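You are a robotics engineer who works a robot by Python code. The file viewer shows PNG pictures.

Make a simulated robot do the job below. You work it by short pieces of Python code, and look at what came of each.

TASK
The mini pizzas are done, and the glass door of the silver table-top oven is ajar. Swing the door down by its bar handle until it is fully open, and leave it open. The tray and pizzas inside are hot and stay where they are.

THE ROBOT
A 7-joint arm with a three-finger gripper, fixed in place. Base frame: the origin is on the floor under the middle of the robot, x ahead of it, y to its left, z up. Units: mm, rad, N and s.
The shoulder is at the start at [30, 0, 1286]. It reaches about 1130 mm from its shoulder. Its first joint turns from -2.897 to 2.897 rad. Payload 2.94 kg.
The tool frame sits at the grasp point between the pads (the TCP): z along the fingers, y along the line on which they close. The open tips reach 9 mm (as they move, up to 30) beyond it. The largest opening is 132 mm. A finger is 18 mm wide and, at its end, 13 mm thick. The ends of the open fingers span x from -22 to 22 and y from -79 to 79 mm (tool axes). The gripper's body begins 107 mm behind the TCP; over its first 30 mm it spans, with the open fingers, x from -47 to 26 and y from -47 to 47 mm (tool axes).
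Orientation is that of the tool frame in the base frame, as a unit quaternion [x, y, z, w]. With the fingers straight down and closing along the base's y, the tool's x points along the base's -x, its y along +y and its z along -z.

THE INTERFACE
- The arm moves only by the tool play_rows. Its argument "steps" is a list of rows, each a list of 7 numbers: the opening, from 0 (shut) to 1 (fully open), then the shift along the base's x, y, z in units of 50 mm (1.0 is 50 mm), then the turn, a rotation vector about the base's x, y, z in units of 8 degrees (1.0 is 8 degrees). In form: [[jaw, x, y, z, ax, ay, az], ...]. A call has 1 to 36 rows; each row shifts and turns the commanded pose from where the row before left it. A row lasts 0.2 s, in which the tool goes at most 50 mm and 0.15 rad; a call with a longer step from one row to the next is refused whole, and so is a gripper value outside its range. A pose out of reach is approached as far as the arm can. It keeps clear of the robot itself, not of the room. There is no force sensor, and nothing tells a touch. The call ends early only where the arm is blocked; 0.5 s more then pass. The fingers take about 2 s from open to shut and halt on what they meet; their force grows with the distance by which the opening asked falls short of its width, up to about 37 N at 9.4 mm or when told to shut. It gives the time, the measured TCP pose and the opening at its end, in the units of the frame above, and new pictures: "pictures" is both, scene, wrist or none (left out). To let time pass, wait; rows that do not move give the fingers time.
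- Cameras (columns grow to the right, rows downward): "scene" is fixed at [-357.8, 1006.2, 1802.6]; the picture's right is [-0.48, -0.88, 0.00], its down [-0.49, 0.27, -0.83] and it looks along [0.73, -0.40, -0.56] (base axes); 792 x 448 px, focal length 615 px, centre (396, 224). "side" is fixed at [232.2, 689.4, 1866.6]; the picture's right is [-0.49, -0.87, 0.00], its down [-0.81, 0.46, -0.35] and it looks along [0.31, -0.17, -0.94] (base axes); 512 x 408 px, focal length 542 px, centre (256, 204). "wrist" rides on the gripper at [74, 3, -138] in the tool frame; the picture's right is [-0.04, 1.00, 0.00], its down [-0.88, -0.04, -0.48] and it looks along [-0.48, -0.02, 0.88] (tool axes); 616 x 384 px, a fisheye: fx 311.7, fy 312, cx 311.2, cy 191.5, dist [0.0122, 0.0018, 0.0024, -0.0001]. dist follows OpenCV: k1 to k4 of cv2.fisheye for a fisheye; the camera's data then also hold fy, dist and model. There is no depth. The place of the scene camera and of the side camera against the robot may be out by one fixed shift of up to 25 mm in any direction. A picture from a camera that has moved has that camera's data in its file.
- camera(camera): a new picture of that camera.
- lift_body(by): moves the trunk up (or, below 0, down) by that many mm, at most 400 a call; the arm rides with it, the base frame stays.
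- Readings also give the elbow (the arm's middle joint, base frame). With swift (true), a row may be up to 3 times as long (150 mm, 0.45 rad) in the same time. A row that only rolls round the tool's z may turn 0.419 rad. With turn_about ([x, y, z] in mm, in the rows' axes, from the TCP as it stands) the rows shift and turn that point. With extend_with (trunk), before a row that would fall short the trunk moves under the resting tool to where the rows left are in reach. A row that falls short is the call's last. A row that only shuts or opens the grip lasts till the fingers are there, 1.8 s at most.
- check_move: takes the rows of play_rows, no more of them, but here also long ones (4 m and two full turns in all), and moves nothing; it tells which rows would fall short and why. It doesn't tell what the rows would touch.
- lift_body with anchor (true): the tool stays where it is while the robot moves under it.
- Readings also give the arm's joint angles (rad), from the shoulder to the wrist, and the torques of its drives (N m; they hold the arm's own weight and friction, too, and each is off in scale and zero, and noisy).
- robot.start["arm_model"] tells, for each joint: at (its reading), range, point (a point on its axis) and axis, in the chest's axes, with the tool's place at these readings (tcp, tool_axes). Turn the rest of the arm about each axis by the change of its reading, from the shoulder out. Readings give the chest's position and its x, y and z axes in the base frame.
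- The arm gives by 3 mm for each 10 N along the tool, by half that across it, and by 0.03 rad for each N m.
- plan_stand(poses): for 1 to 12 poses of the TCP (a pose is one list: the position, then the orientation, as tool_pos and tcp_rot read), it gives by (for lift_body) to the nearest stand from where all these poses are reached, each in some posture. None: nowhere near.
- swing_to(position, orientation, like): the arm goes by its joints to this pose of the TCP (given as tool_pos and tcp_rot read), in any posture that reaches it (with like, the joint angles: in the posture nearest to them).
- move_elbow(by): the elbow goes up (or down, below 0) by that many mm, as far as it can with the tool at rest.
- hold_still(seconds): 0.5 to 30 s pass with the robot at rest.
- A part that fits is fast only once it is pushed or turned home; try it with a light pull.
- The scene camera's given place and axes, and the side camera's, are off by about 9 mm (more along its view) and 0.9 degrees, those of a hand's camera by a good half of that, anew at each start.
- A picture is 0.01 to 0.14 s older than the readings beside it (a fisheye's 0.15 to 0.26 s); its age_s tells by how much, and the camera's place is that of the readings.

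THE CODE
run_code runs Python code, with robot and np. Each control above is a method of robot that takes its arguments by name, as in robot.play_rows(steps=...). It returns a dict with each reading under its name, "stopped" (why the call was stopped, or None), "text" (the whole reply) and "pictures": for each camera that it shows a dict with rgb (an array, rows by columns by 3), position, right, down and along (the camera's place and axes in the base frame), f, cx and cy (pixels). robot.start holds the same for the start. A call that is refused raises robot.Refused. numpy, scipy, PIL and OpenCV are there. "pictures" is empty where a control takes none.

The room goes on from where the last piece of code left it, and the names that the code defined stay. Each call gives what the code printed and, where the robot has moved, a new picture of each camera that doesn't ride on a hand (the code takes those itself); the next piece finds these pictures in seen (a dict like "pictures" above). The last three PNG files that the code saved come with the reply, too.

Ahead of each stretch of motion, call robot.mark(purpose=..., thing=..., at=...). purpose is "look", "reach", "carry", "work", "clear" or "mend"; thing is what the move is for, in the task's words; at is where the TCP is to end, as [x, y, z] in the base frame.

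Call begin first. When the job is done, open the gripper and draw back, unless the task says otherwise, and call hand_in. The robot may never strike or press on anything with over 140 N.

Request:
begin()

```text
The code runs in /workdir/runs/start0.
clock: 0.0
tool_pos: [215.1, 460.7, 1356.4]
tcp_rot: [0.0, 1.0, -0.001, -0.001]
grip_width: 131.8
joint angles: [-1.189, -0.087, 0.374, 1.59, 0.0, 1.262, 1.189]
joint torques: [-0.63, -17.09, -14.12, -16.33, -0.06, -0.17, -0.15]
elbow: [64.2, 77.4, 1711.0]
trunk travel left (down, up): [-350.0, 190.0]
chest position: [2.5, 4.1, 1284.5]
chest axes: [[1.0, 0.0004, -0.0016], [-0.0004, 1.0, -0.0037], [0.0016, 0.0037, 1.0]]
at 0 s; pictures: scene, side
```

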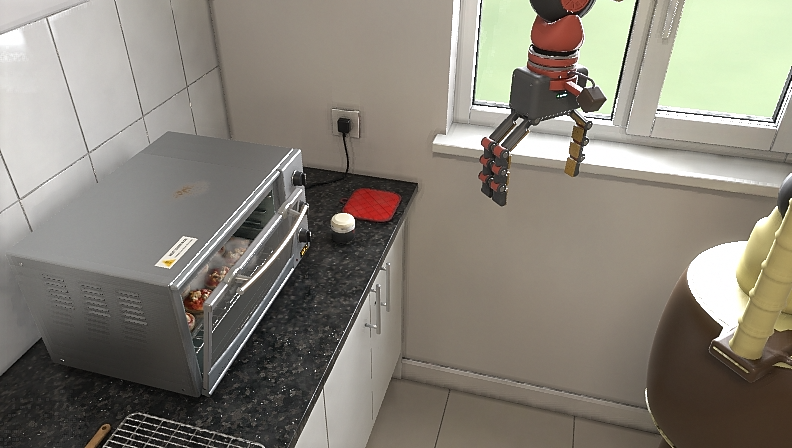

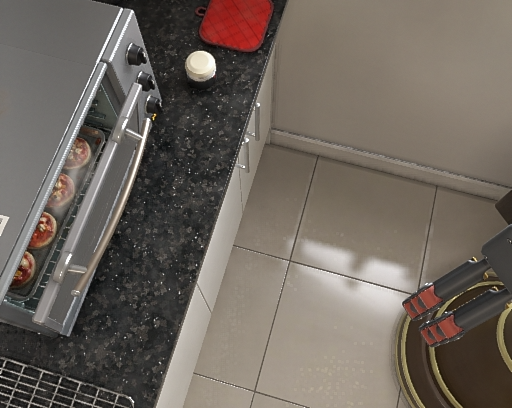

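```python
import numpy as np, cv2
from PIL import Image
s=robot.start
print(s.keys())
for k,v in s.items():
    if k not in('pictures',): print(k,v)
for n,p in s['pictures'].items():
    print(n,{k:v for k,v in p.items() if k!='rgb'})
P0=s['pictures']
Image.fromarray(P0['scene']['rgb']).crop((140,120,440,420)).resize((1200,1200),Image.LANCZOS).save('a.png')
Image.fromarray(P0['side']['rgb']).crop((0,0,280,408)).resize((1120,1632),Image.LANCZOS).save('b.png')
w=robot.camera(camera='wrist')
print(w.keys())
pw=w['pictures']['wrist']
print({k:v for k,v in pw.items() if k!='rgb'})
Image.fromarray(pw['rgb']).resize((1232,768),Image.LANCZOS).save('c.png')
```

```text
dict_keys(['stopped', 'text', 'clock', 'tool_pos', 'tcp_rot', 'grip_width', 'joint angles', 'joint torques', 'elbow', 'trunk travel left (down, up)', 'chest position', 'chest axes', 'pictures', 'arm_model'])
stopped None
text clock: 0.0
tool_pos: [215.1, 460.7, 1356.4]
tcp_rot: [0.0, 1.0, -0.001, -0.001]
grip_width: 131.8
joint angles: [-1.189, -0.087, 0.374, 1.59, 0.0, 1.262, 1.189]
joint torques: [-0.63, -17.09, -14.12, -16.33, -0.06, -0.17, -0.15]
elbow: [64.2, 77.4, 1711.0]
trunk travel left (down, up): [-350.0, 190.0]
chest position: [2.5, 4.1, 1284.5]
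chest axes: [[1.0, 0.0004, -0.0016], [-0.0004, 1.0, -0.0037], [0.0016, 0.0037, 1.0]]
clock 0.0
tool_pos [215.1, 460.7, 1356.4]
tcp_rot [0.0, 1.0, -0.001, -0.001]
grip_width 131.8
joint angles [-1.189, -0.087, 0.374, 1.59, 0.0, 1.262, 1.189]
joint torques [-0.63, -17.09, -14.12, -16.33, -0.06, -0.17, -0.15]
elbow [64.2, 77.4, 1711.0]
trunk travel left (down, up) [-350.0, 190.0]
chest position [2.5, 4.1, 1284.5]
chest axes [[1.0, 0.0004, -0.0016], [-0.0004, 1.0, -0.0037], [0.0016, 0.0037, 1.0]]
arm_model {'at': [-1.18857, -0.08692, 0.3742, 1.58947, 0.00035, 1.2624, 1.18787], 'range': [[-2.86234, 2.86234], [-1.46608, 2.05949], [-0.45379, 1.65806], [0.03491, 2.56563], [-2.86234, 2.86234], [-2.00713, 2.00713], [-3.00197, 3.00197]], 'point': [[28.2, -4.1, -176.9], [27.9, -4.8, 1.1], [20.3, -23.6, 223.8], [58.5, 71.4, 426.9], [110.1, 199.9, 427.3], [210.1, 448.5, 343.9], [210.3, 449.0, 273.9]], 'axis': [[0.0016, 0.0037, -1.0], [-0.9278, 0.373, -0.0001], [-0.9278, 0.373, -0.0001], [-0.9278, 0.373, -0.0001], [0.3562, 0.8859, -0.2971], [-0.9278, 0.3732, 0.0003], [0.0023, 0.0063, -1.0]], 'slides': [False, False, False, False, False, False, False], 'tcp': [210.7, 450.2, 75.9], 'tool_axes': [[-1.0, -0.0004, -0.0023], [-0.0004, 1.0, 0.0063], [0.0023, 0.0063, -1.0]]}
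scene {'position': array([-357.8, 1006.2, 1802.6]), 'right': array([-0.4834, -0.8754,  0.    ]), 'down': array([-0.4877,  0.2693, -0.8304]), 'along': array([ 0.7269, -0.4014, -0.5572]), 'f': 615.4, 'cx': 396.0, 'cy': 224.0, 'age_s': 0.046}
wrist {'position': array([ 140.6,  464.3, 1493.7]), 'right': array([ 4.300e-02,  9.991e-01, -9.000e-04]), 'down': array([ 0.8796, -0.0375,  0.4743]), 'along': array([ 0.4738, -0.0212, -0.8804]), 'f': 311.7, 'cx': 311.2, 'cy': 191.5, 'fy': 312.0, 'dist': array([ 0.0122,  0.0018,  0.0024, -0.0001]), 'model': 'fisheye', 'age_s': 0.169}
side {'position': array([ 232.2,  689.4, 1866.6]), 'right': array([-0.4919, -0.8707,  0.    ]), 'down': array([-0.8144,  0.4601, -0.3537]), 'along': array([ 0.308 , -0.174 , -0.9353]), 'f': 541.8, 'cx': 256.0, 'cy': 204.0, 'age_s': 0.045}
dict_keys(['stopped', 'text', 'taken', 'pictures'])
{'position': array([ 140.6,  464.3, 1493.7]), 'right': array([ 4.300e-02,  9.991e-01, -9.000e-04]), 'down': array([ 0.8796, -0.0375,  0.4743]), 'along': array([ 0.4738, -0.0212, -0.8804]), 'f': 311.7, 'cx': 311.2, 'cy': 191.5, 'fy': 312.0, 'dist': array([ 0.0122,  0.0018,  0.0024, -0.0001]), 'model': 'fisheye', 'age_s': 0.169}
at 0 s; pictures: a.png, b.png, c.png
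```

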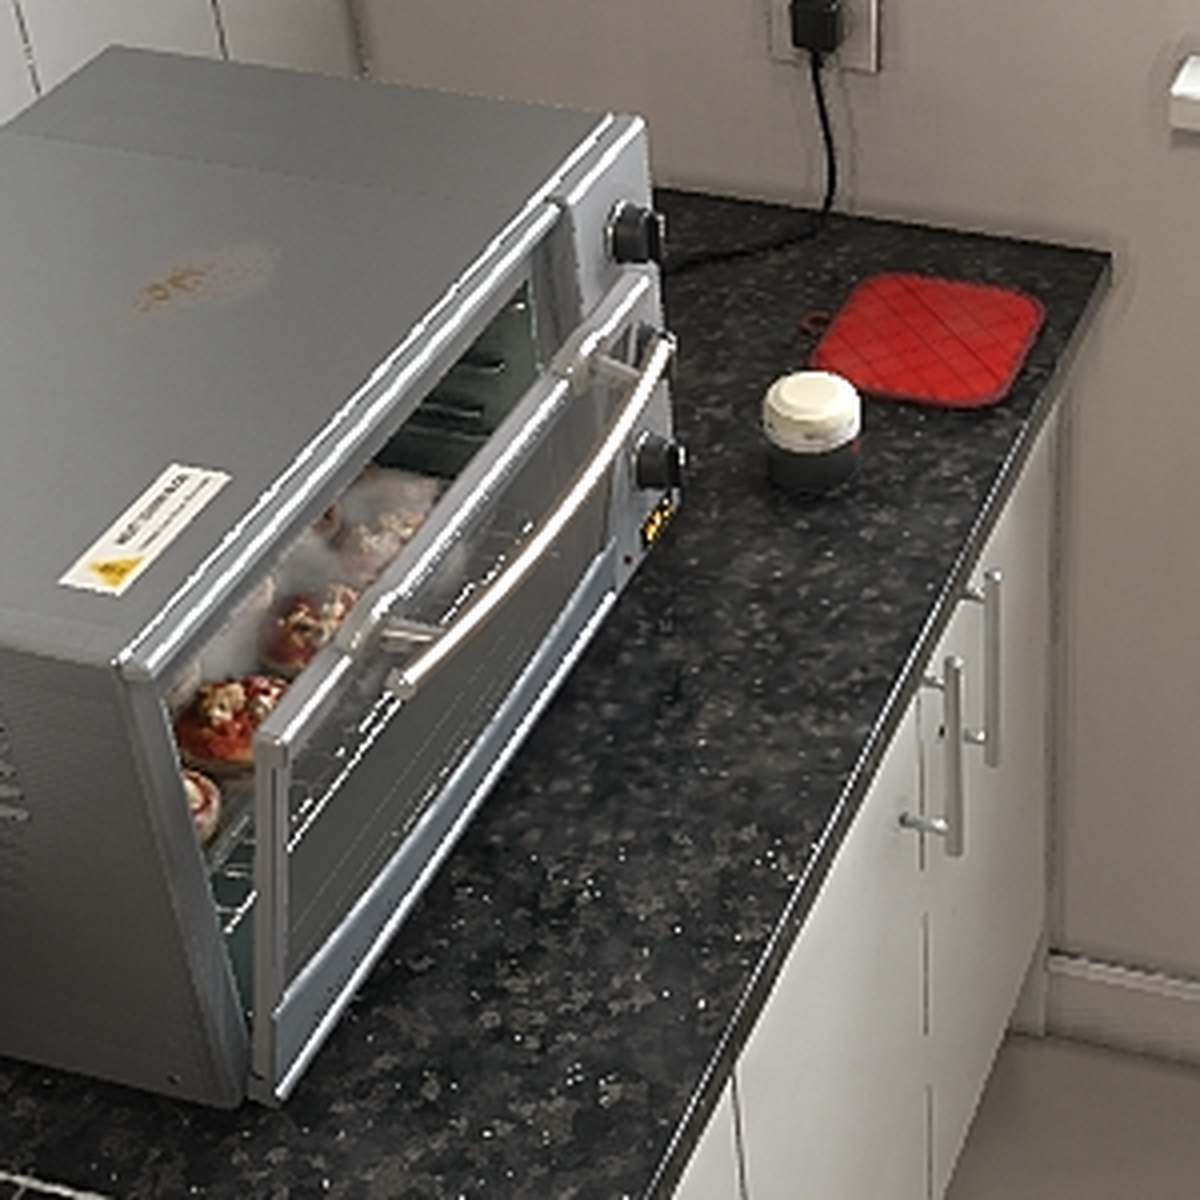

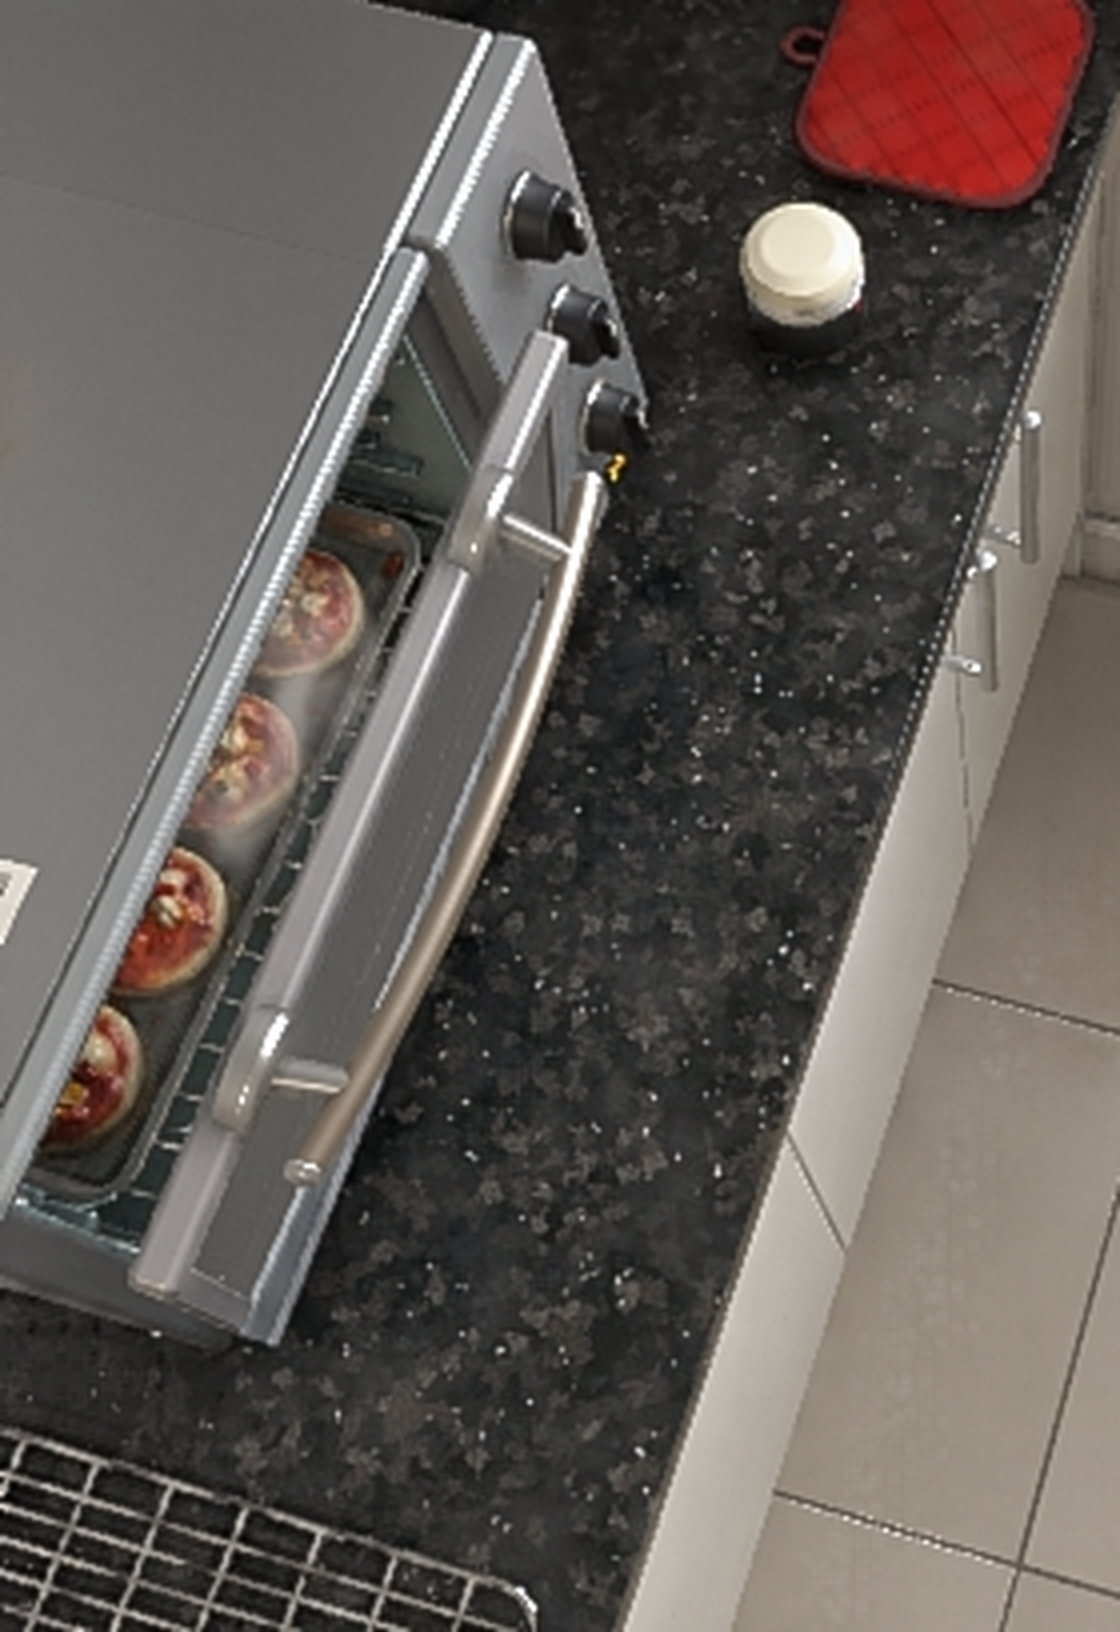

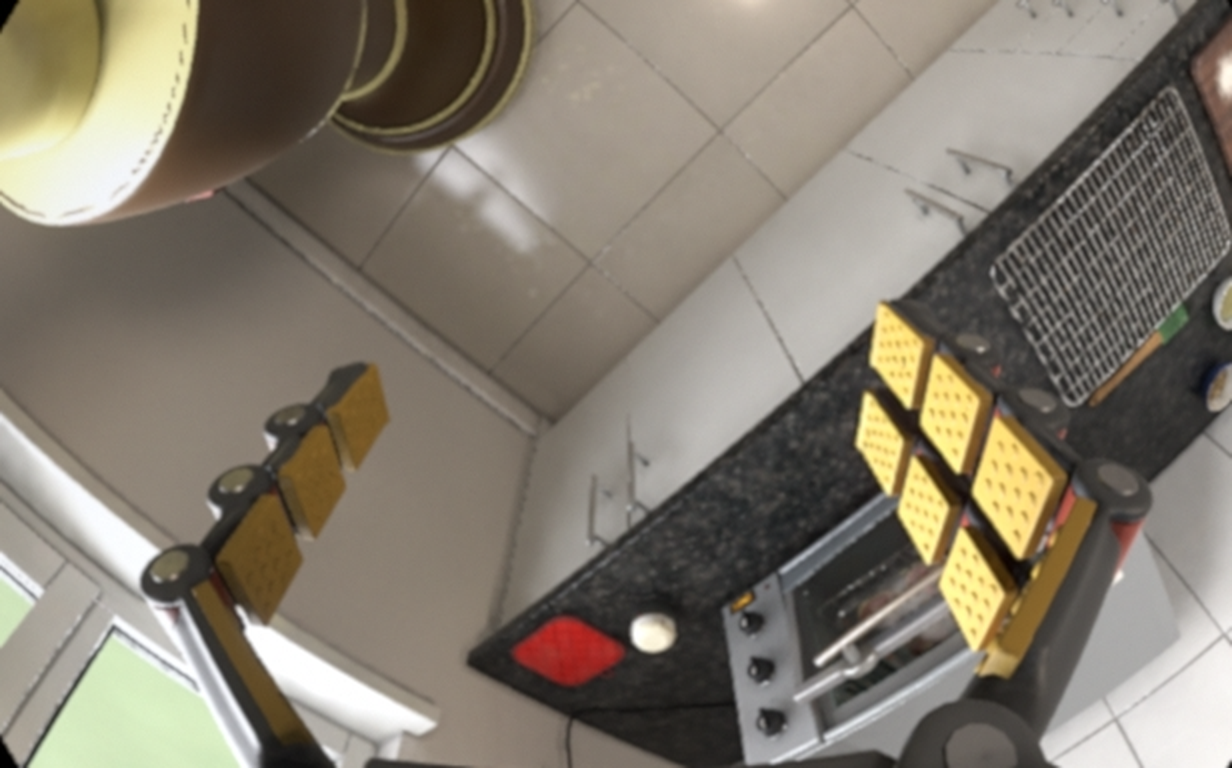

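```python
def ray(p,u,v):
    if p.get('model')=='fisheye':
        K=np.array([[p['f'],0,p['cx']],[0,p['fy'],p['cy']],[0,0,1.]])
        x,y=(u-p['cx'])/p['f'],(v-p['cy'])/p['fy']
        td=np.hypot(x,y); t=td; k=p['dist']
        for _ in range(20):
            t=td/(1+k[0]*t**2+k[1]*t**4+k[2]*t**6+k[3]*t**8)
        d=np.array([x/td*np.sin(t),y/td*np.sin(t),np.cos(t)])
    else:
        d=np.array([(u-p['cx'])/p['f'],(v-p['cy'])/p['f'],1.])
    d=d[0]*p['right']+d[1]*p['down']+d[2]*p['along']
    return np.array(p['position'],float),d/np.linalg.norm(d)
def proj(p,X):
    d=np.array(X,float)-p['position']
    x,y,z=d@p['right'],d@p['down'],d@p['along']
    if p.get('model')=='fisheye':
        r=np.hypot(x,y); t=np.arctan2(r,z); k=p['dist']
        td=t*(1+k[0]*t**2+k[1]*t**4+k[2]*t**6+k[3]*t**8)
        return np.array([p['cx']+p['f']*td*x/r,p['cy']+p['fy']*td*y/r])
    return np.array([p['cx']+p['f']*x/z,p['cy']+p['f']*y/z])
def tri(rs):
    A=np.zeros((3,3));b=np.zeros(3)
    for o,d in rs:
        M=np.eye(3)-np.outer(d,d);A+=M;b+=M@o
    X=np.linalg.solve(A,b)
    return X,[float(np.linalg.norm(np.cross(X-o,d))) for o,d in rs]
np.set_printoptions(precision=1,suppress=True)
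sc=lambda x,y:(140+x/4,120+y/4)
sd=lambda x,y:(x/4,y/4)
wr=lambda x,y:(x/2,y/2)
pts={
'h_near':(sc(403,683),sd(302,1170),None),
'h_far':(sc(668,342),sd(592,482),wr(820,660)),
'd_topnear':(sc(270,738),sd(158,1285),None),
'd_topfar':(sc(640,275),sd(552,338),wr(798,697)),
'd_botnear':(sc(280,1097),sd(272,1342),None),
'o_topfar':(sc(638,120),sd(527,42),None),
'timer':(sc(810,392),sd(803,245),wr(653,636)),
'knob1':(sc(655,232),sd(575,232),wr(770,720)),
'knob3':(sc(680,462),sd(638,432),wr(750,622)),
'post_near_base':(sc(385,630),sd(272,1075),None),
'post_far_base':(sc(595,362),sd(502,525),None),
'panel_top_left':(sc(565,202),sd(440,245),None),
'ccorner':(sc(1110,255),None,wr(468,660)),
'cabh1':(sc(993,573),sd(1030,418),None),
'cabh2':(sc(953,660),sd(985,558),None),
}
T={}
for n,(a,b,c) in pts.items():
    rs=[]
    if a: rs.append(ray(P0['scene'],*a))
    if b: rs.append(ray(P0['side'],*b))
    if len(rs)==2:
        X,e=tri(rs);T[n]=X;print(n,X,np.array(e),end=' | ')
    if c:
        rs.append(ray(pw,*c));X,e=tri(rs);print(n,X,np.array(e),end='')
    print()
```

```text
h_near [ 493.7  839.9 1107.1] [4.7 4.7] | 
h_far [ 691.5  633.8 1111.4] [6.4 6.4] | h_far [ 679.9  639.3 1119.9] [ 4.9 10.6  7.4]
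d_topnear [ 480.7  899.5 1110.3] [6. 6.] | 
d_topfar [ 759.6  620.8 1113. ] [8. 8.] | d_topfar [ 747.9  626.3 1120.7] [ 6.5 11.6  7.4]
d_botnear [508.  927.8 875. ] [5.9 5.9] | 
o_topfar [ 872.   573.5 1145.6] [9.1 9.1] | 
timer [884.  467.  916.7] [11.9 11.9] | timer [876.5 471.7 919. ] [11.2 14.2  9. ]
knob1 [ 805.3  591.9 1109.2] [10. 10.] | knob1 [ 789.8  599.1 1121. ] [ 8. 14.  7.]
knob3 [802.9 591.9 951.9] [9. 9.] | knob3 [789.3 598.3 965.7] [ 7.3 12.5  5.6]
post_near_base [ 530.5  836.  1109.1] [5.2 5.2] | 
post_far_base [ 692.8  673.4 1110. ] [7.1 7.1] | 
panel_top_left [ 798.6  645.2 1145.6] [9. 9.] | 
ccorner [1042.5  153.2  843.6] [8.2 8.2]
cabh1 [800.5 377.4 791.6] [11.4 11.4] | 
cabh2 [737.1 441.6 787.1] [10.8 10.8] |
at 0 s; pictures: none, as the robot has not moved
```

```python
def avg(cam,n=6):
    ps=[robot.camera(camera=cam)['pictures'][cam] for _ in range(n)]
    p=dict(ps[-1]); p['rgb']=np.mean([q['rgb'].astype(float) for q in ps],0).astype(np.uint8); return p
A0={c:avg(c) for c in('scene','side','wrist')}
from PIL import ImageDraw
def crop(p,box,s,name,gamma=1.0,marks=None,grid=10):
    im=p['rgb']
    if gamma!=1: im=(255*(im/255.)**gamma).astype(np.uint8)
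    I=Image.fromarray(im).crop(box).resize(((box[2]-box[0])*s,(box[3]-box[1])*s),Image.BICUBIC)
    d=ImageDraw.Draw(I)
    if grid:
        for x in range((box[0]//grid+1)*grid,box[2],grid):
            d.line([((x-box[0])*s,0),((x-box[0])*s,8)],fill=(255,255,0)); d.text(((x-box[0])*s+2,8),str(x),fill=(255,255,0))
        for y in range((box[1]//grid+1)*grid,box[3],grid):
            d.line([(0,(y-box[1])*s),(8,(y-box[1])*s)],fill=(255,255,0)); d.text((10,(y-box[1])*s-4),str(y),fill=(255,255,0))
    if marks is not None:
        for m in marks:
            x,y=(m[0]-box[0])*s,(m[1]-box[1])*s
            d.ellipse([x-3,y-3,x+3,y+3],outline=(0,255,0))
    I.save(name)
crop(A0['scene'],(150,260,270,410),8,'a.png',0.7)
crop(A0['scene'],(460,40,620,220),7,'b.png',0.8)
crop(A0['side'],(0,230,120,360),9,'c.png',0.7)
```

```text
at 0 s; pictures: a.png, b.png, c.png
```

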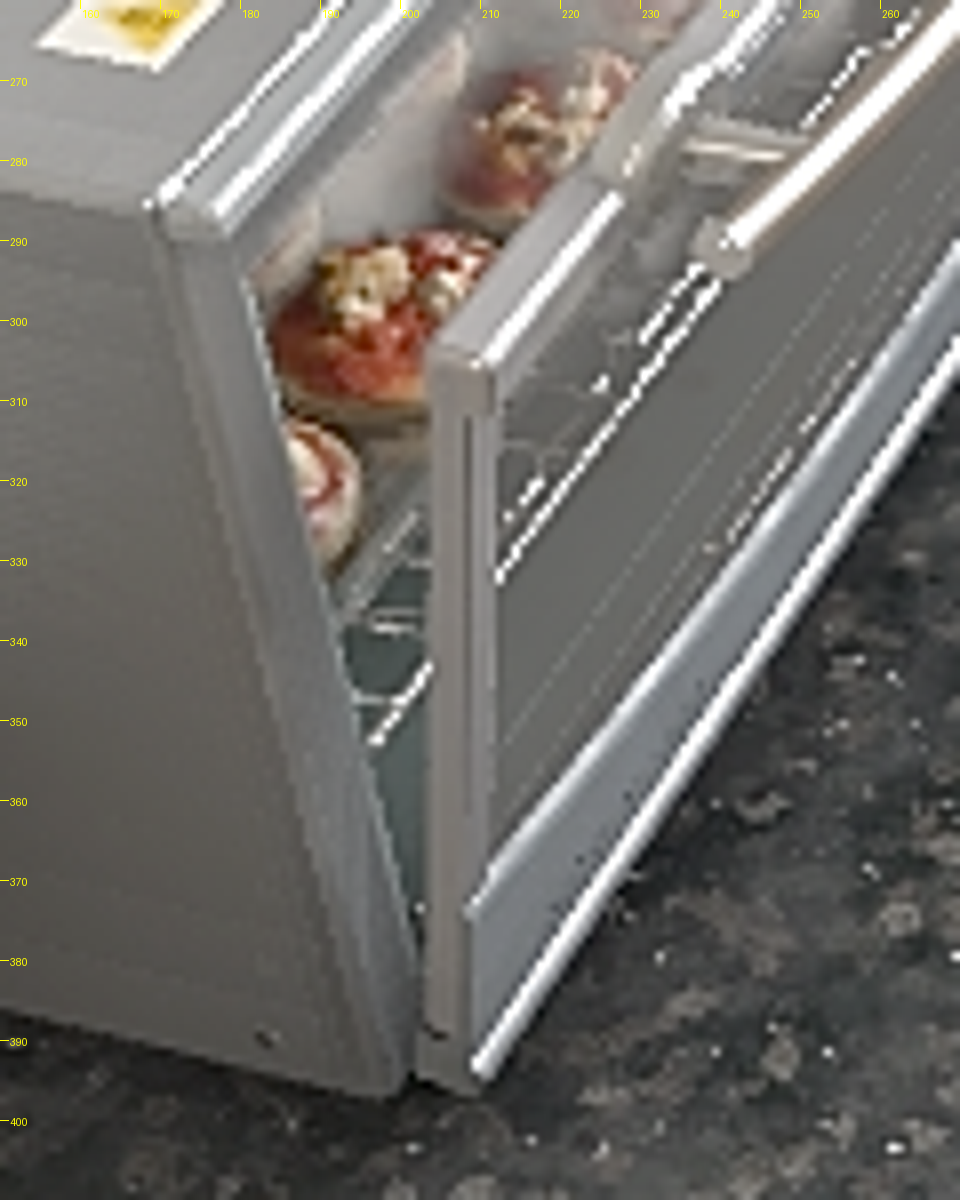

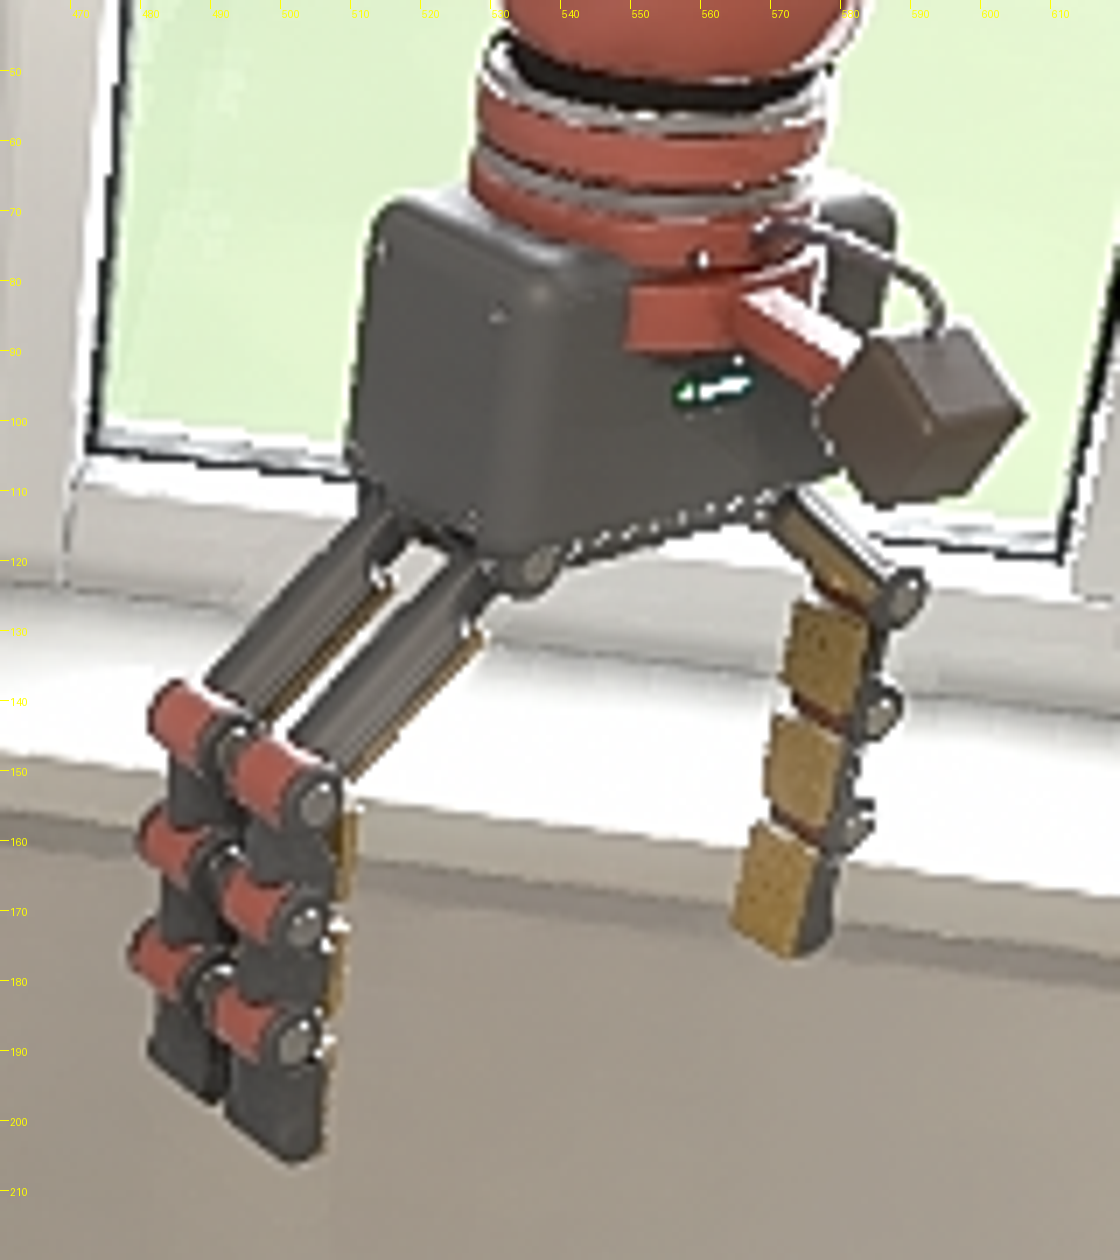

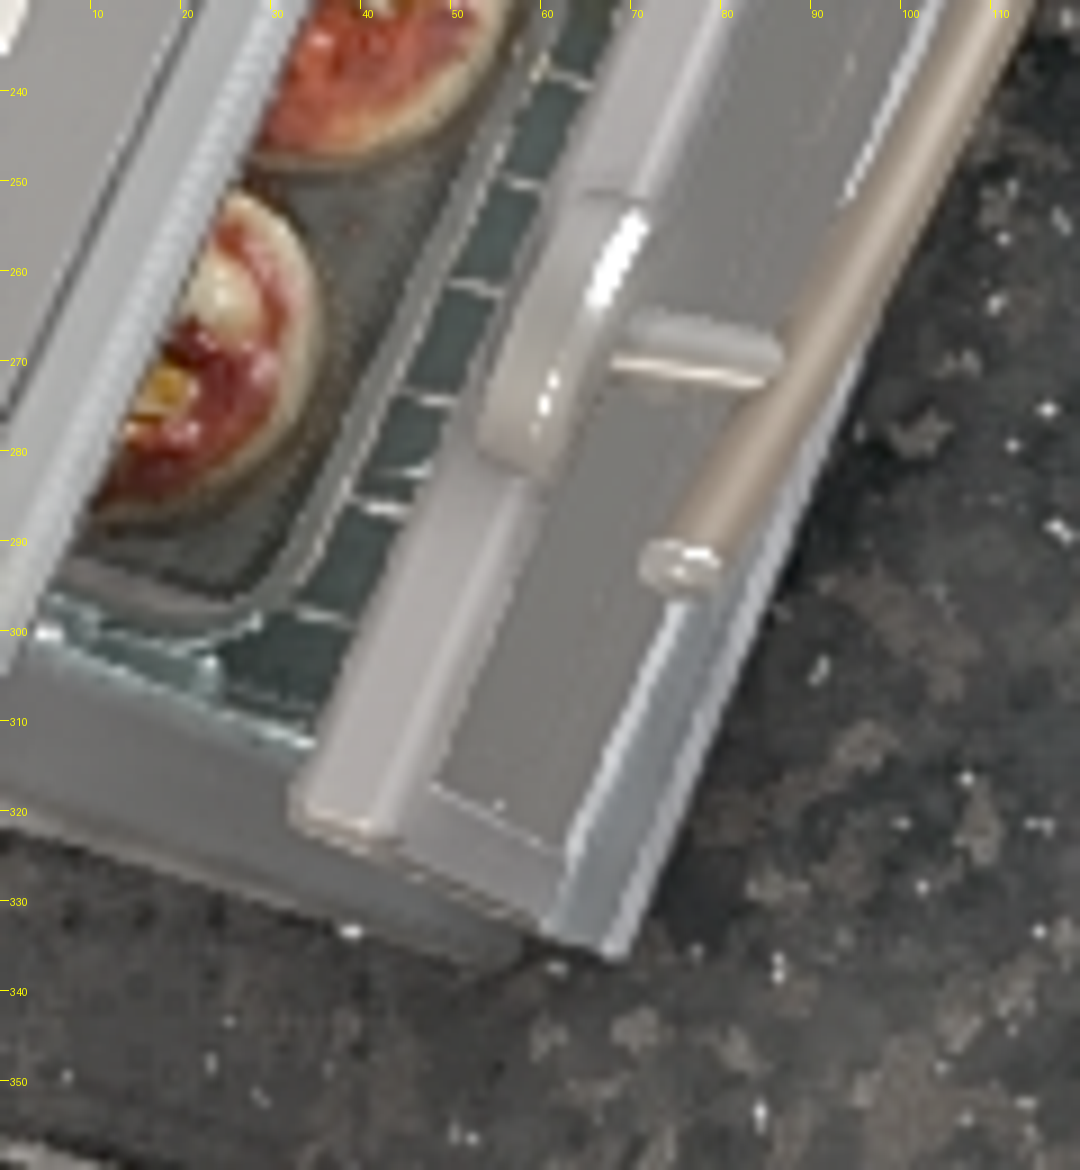

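```python
crop(A0['scene'],(260,135,430,275),7,'a.png',0.75)
crop(A0['side'],(90,0,290,190),6,'b.png',0.75)
crop(A0['wrist'],(220,190,500,384),5,'c.png',0.75)
```

```text
at 0 s; pictures: a.png, b.png, c.png
```

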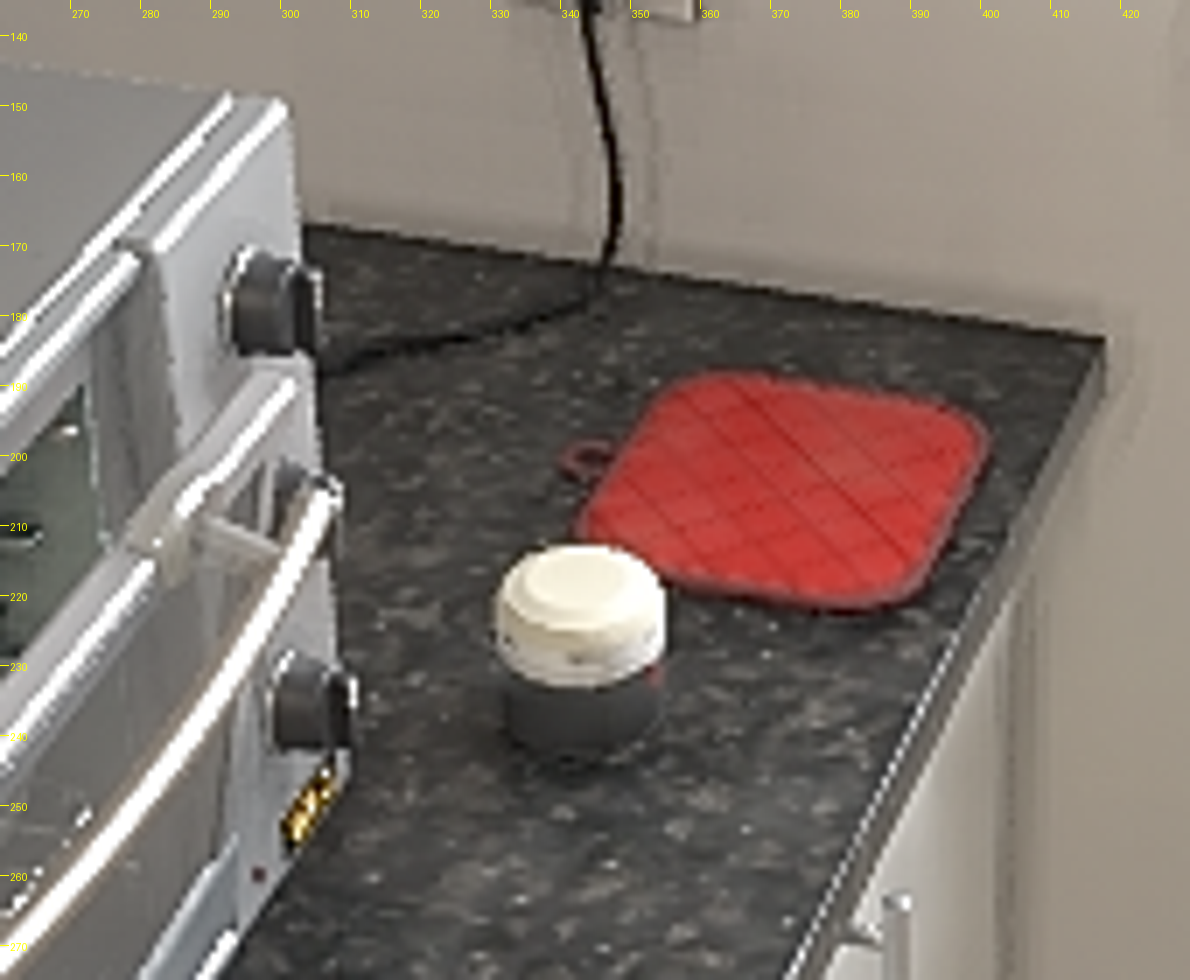

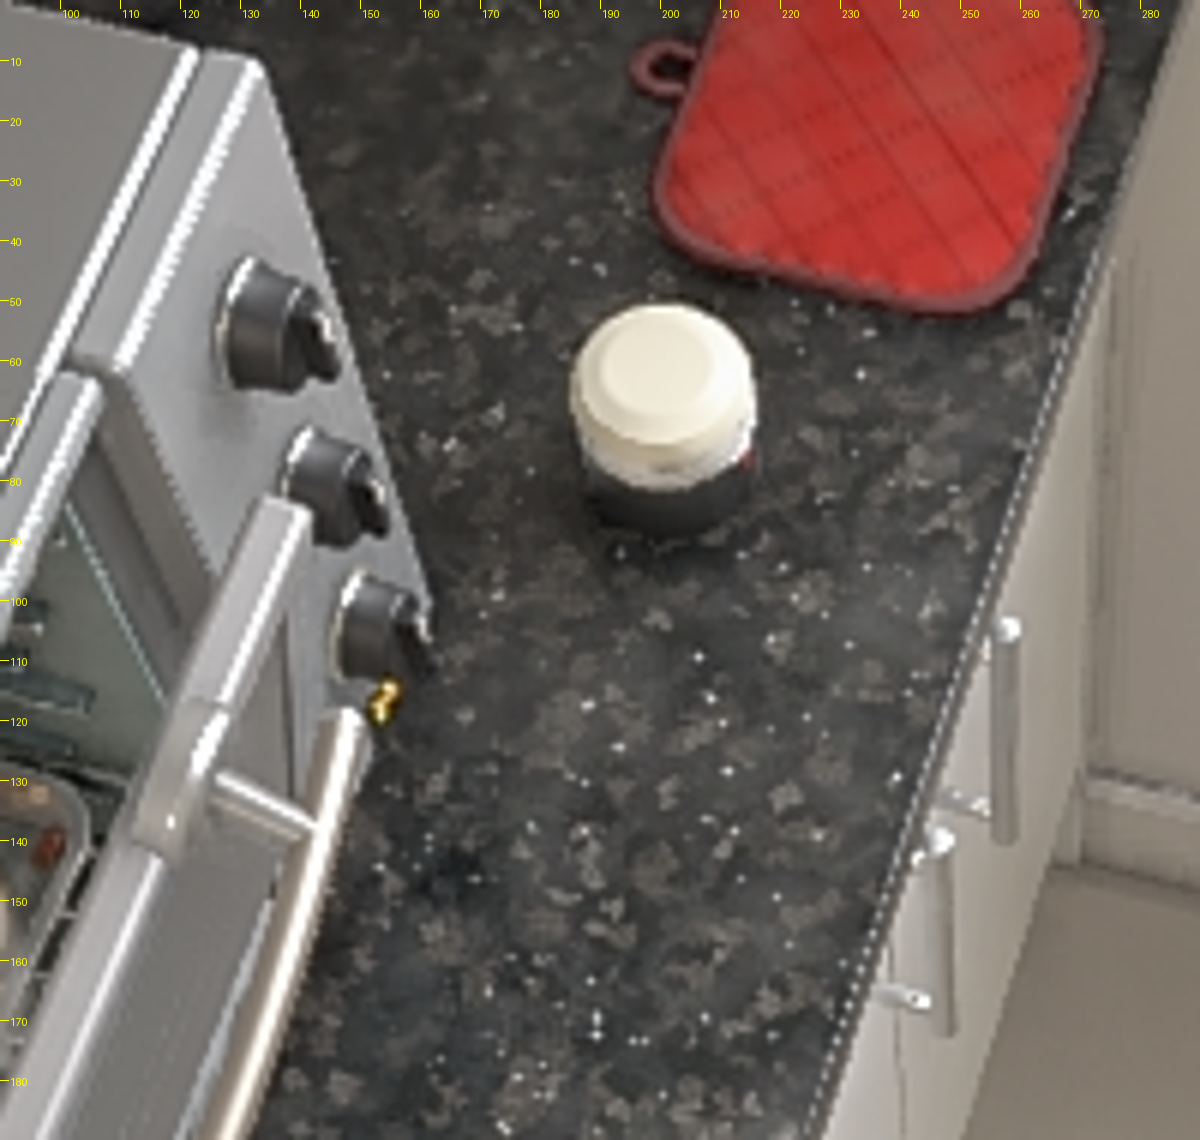

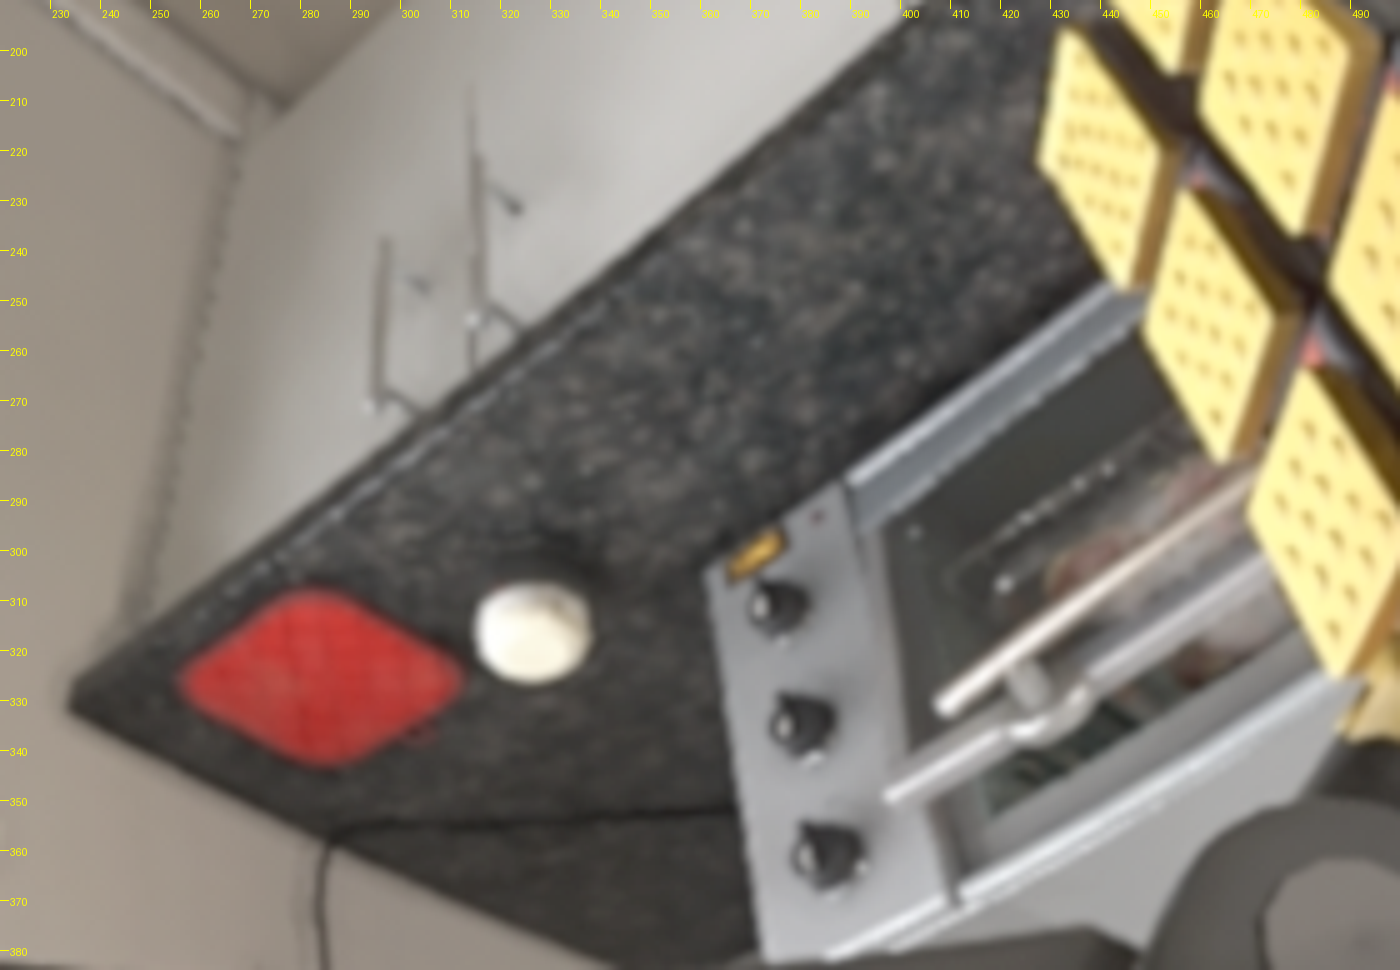

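```python
crop(A0['side'],(380,220,512,370),8,'a.png',0.75)
crop(A0['wrist'],(0,0,616,384),3,'b.png',0.8,grid=20)
crop(A0['scene'],(280,240,560,448),5,'c.png',0.8)
```

```text
at 0 s; pictures: a.png, b.png, c.png
```

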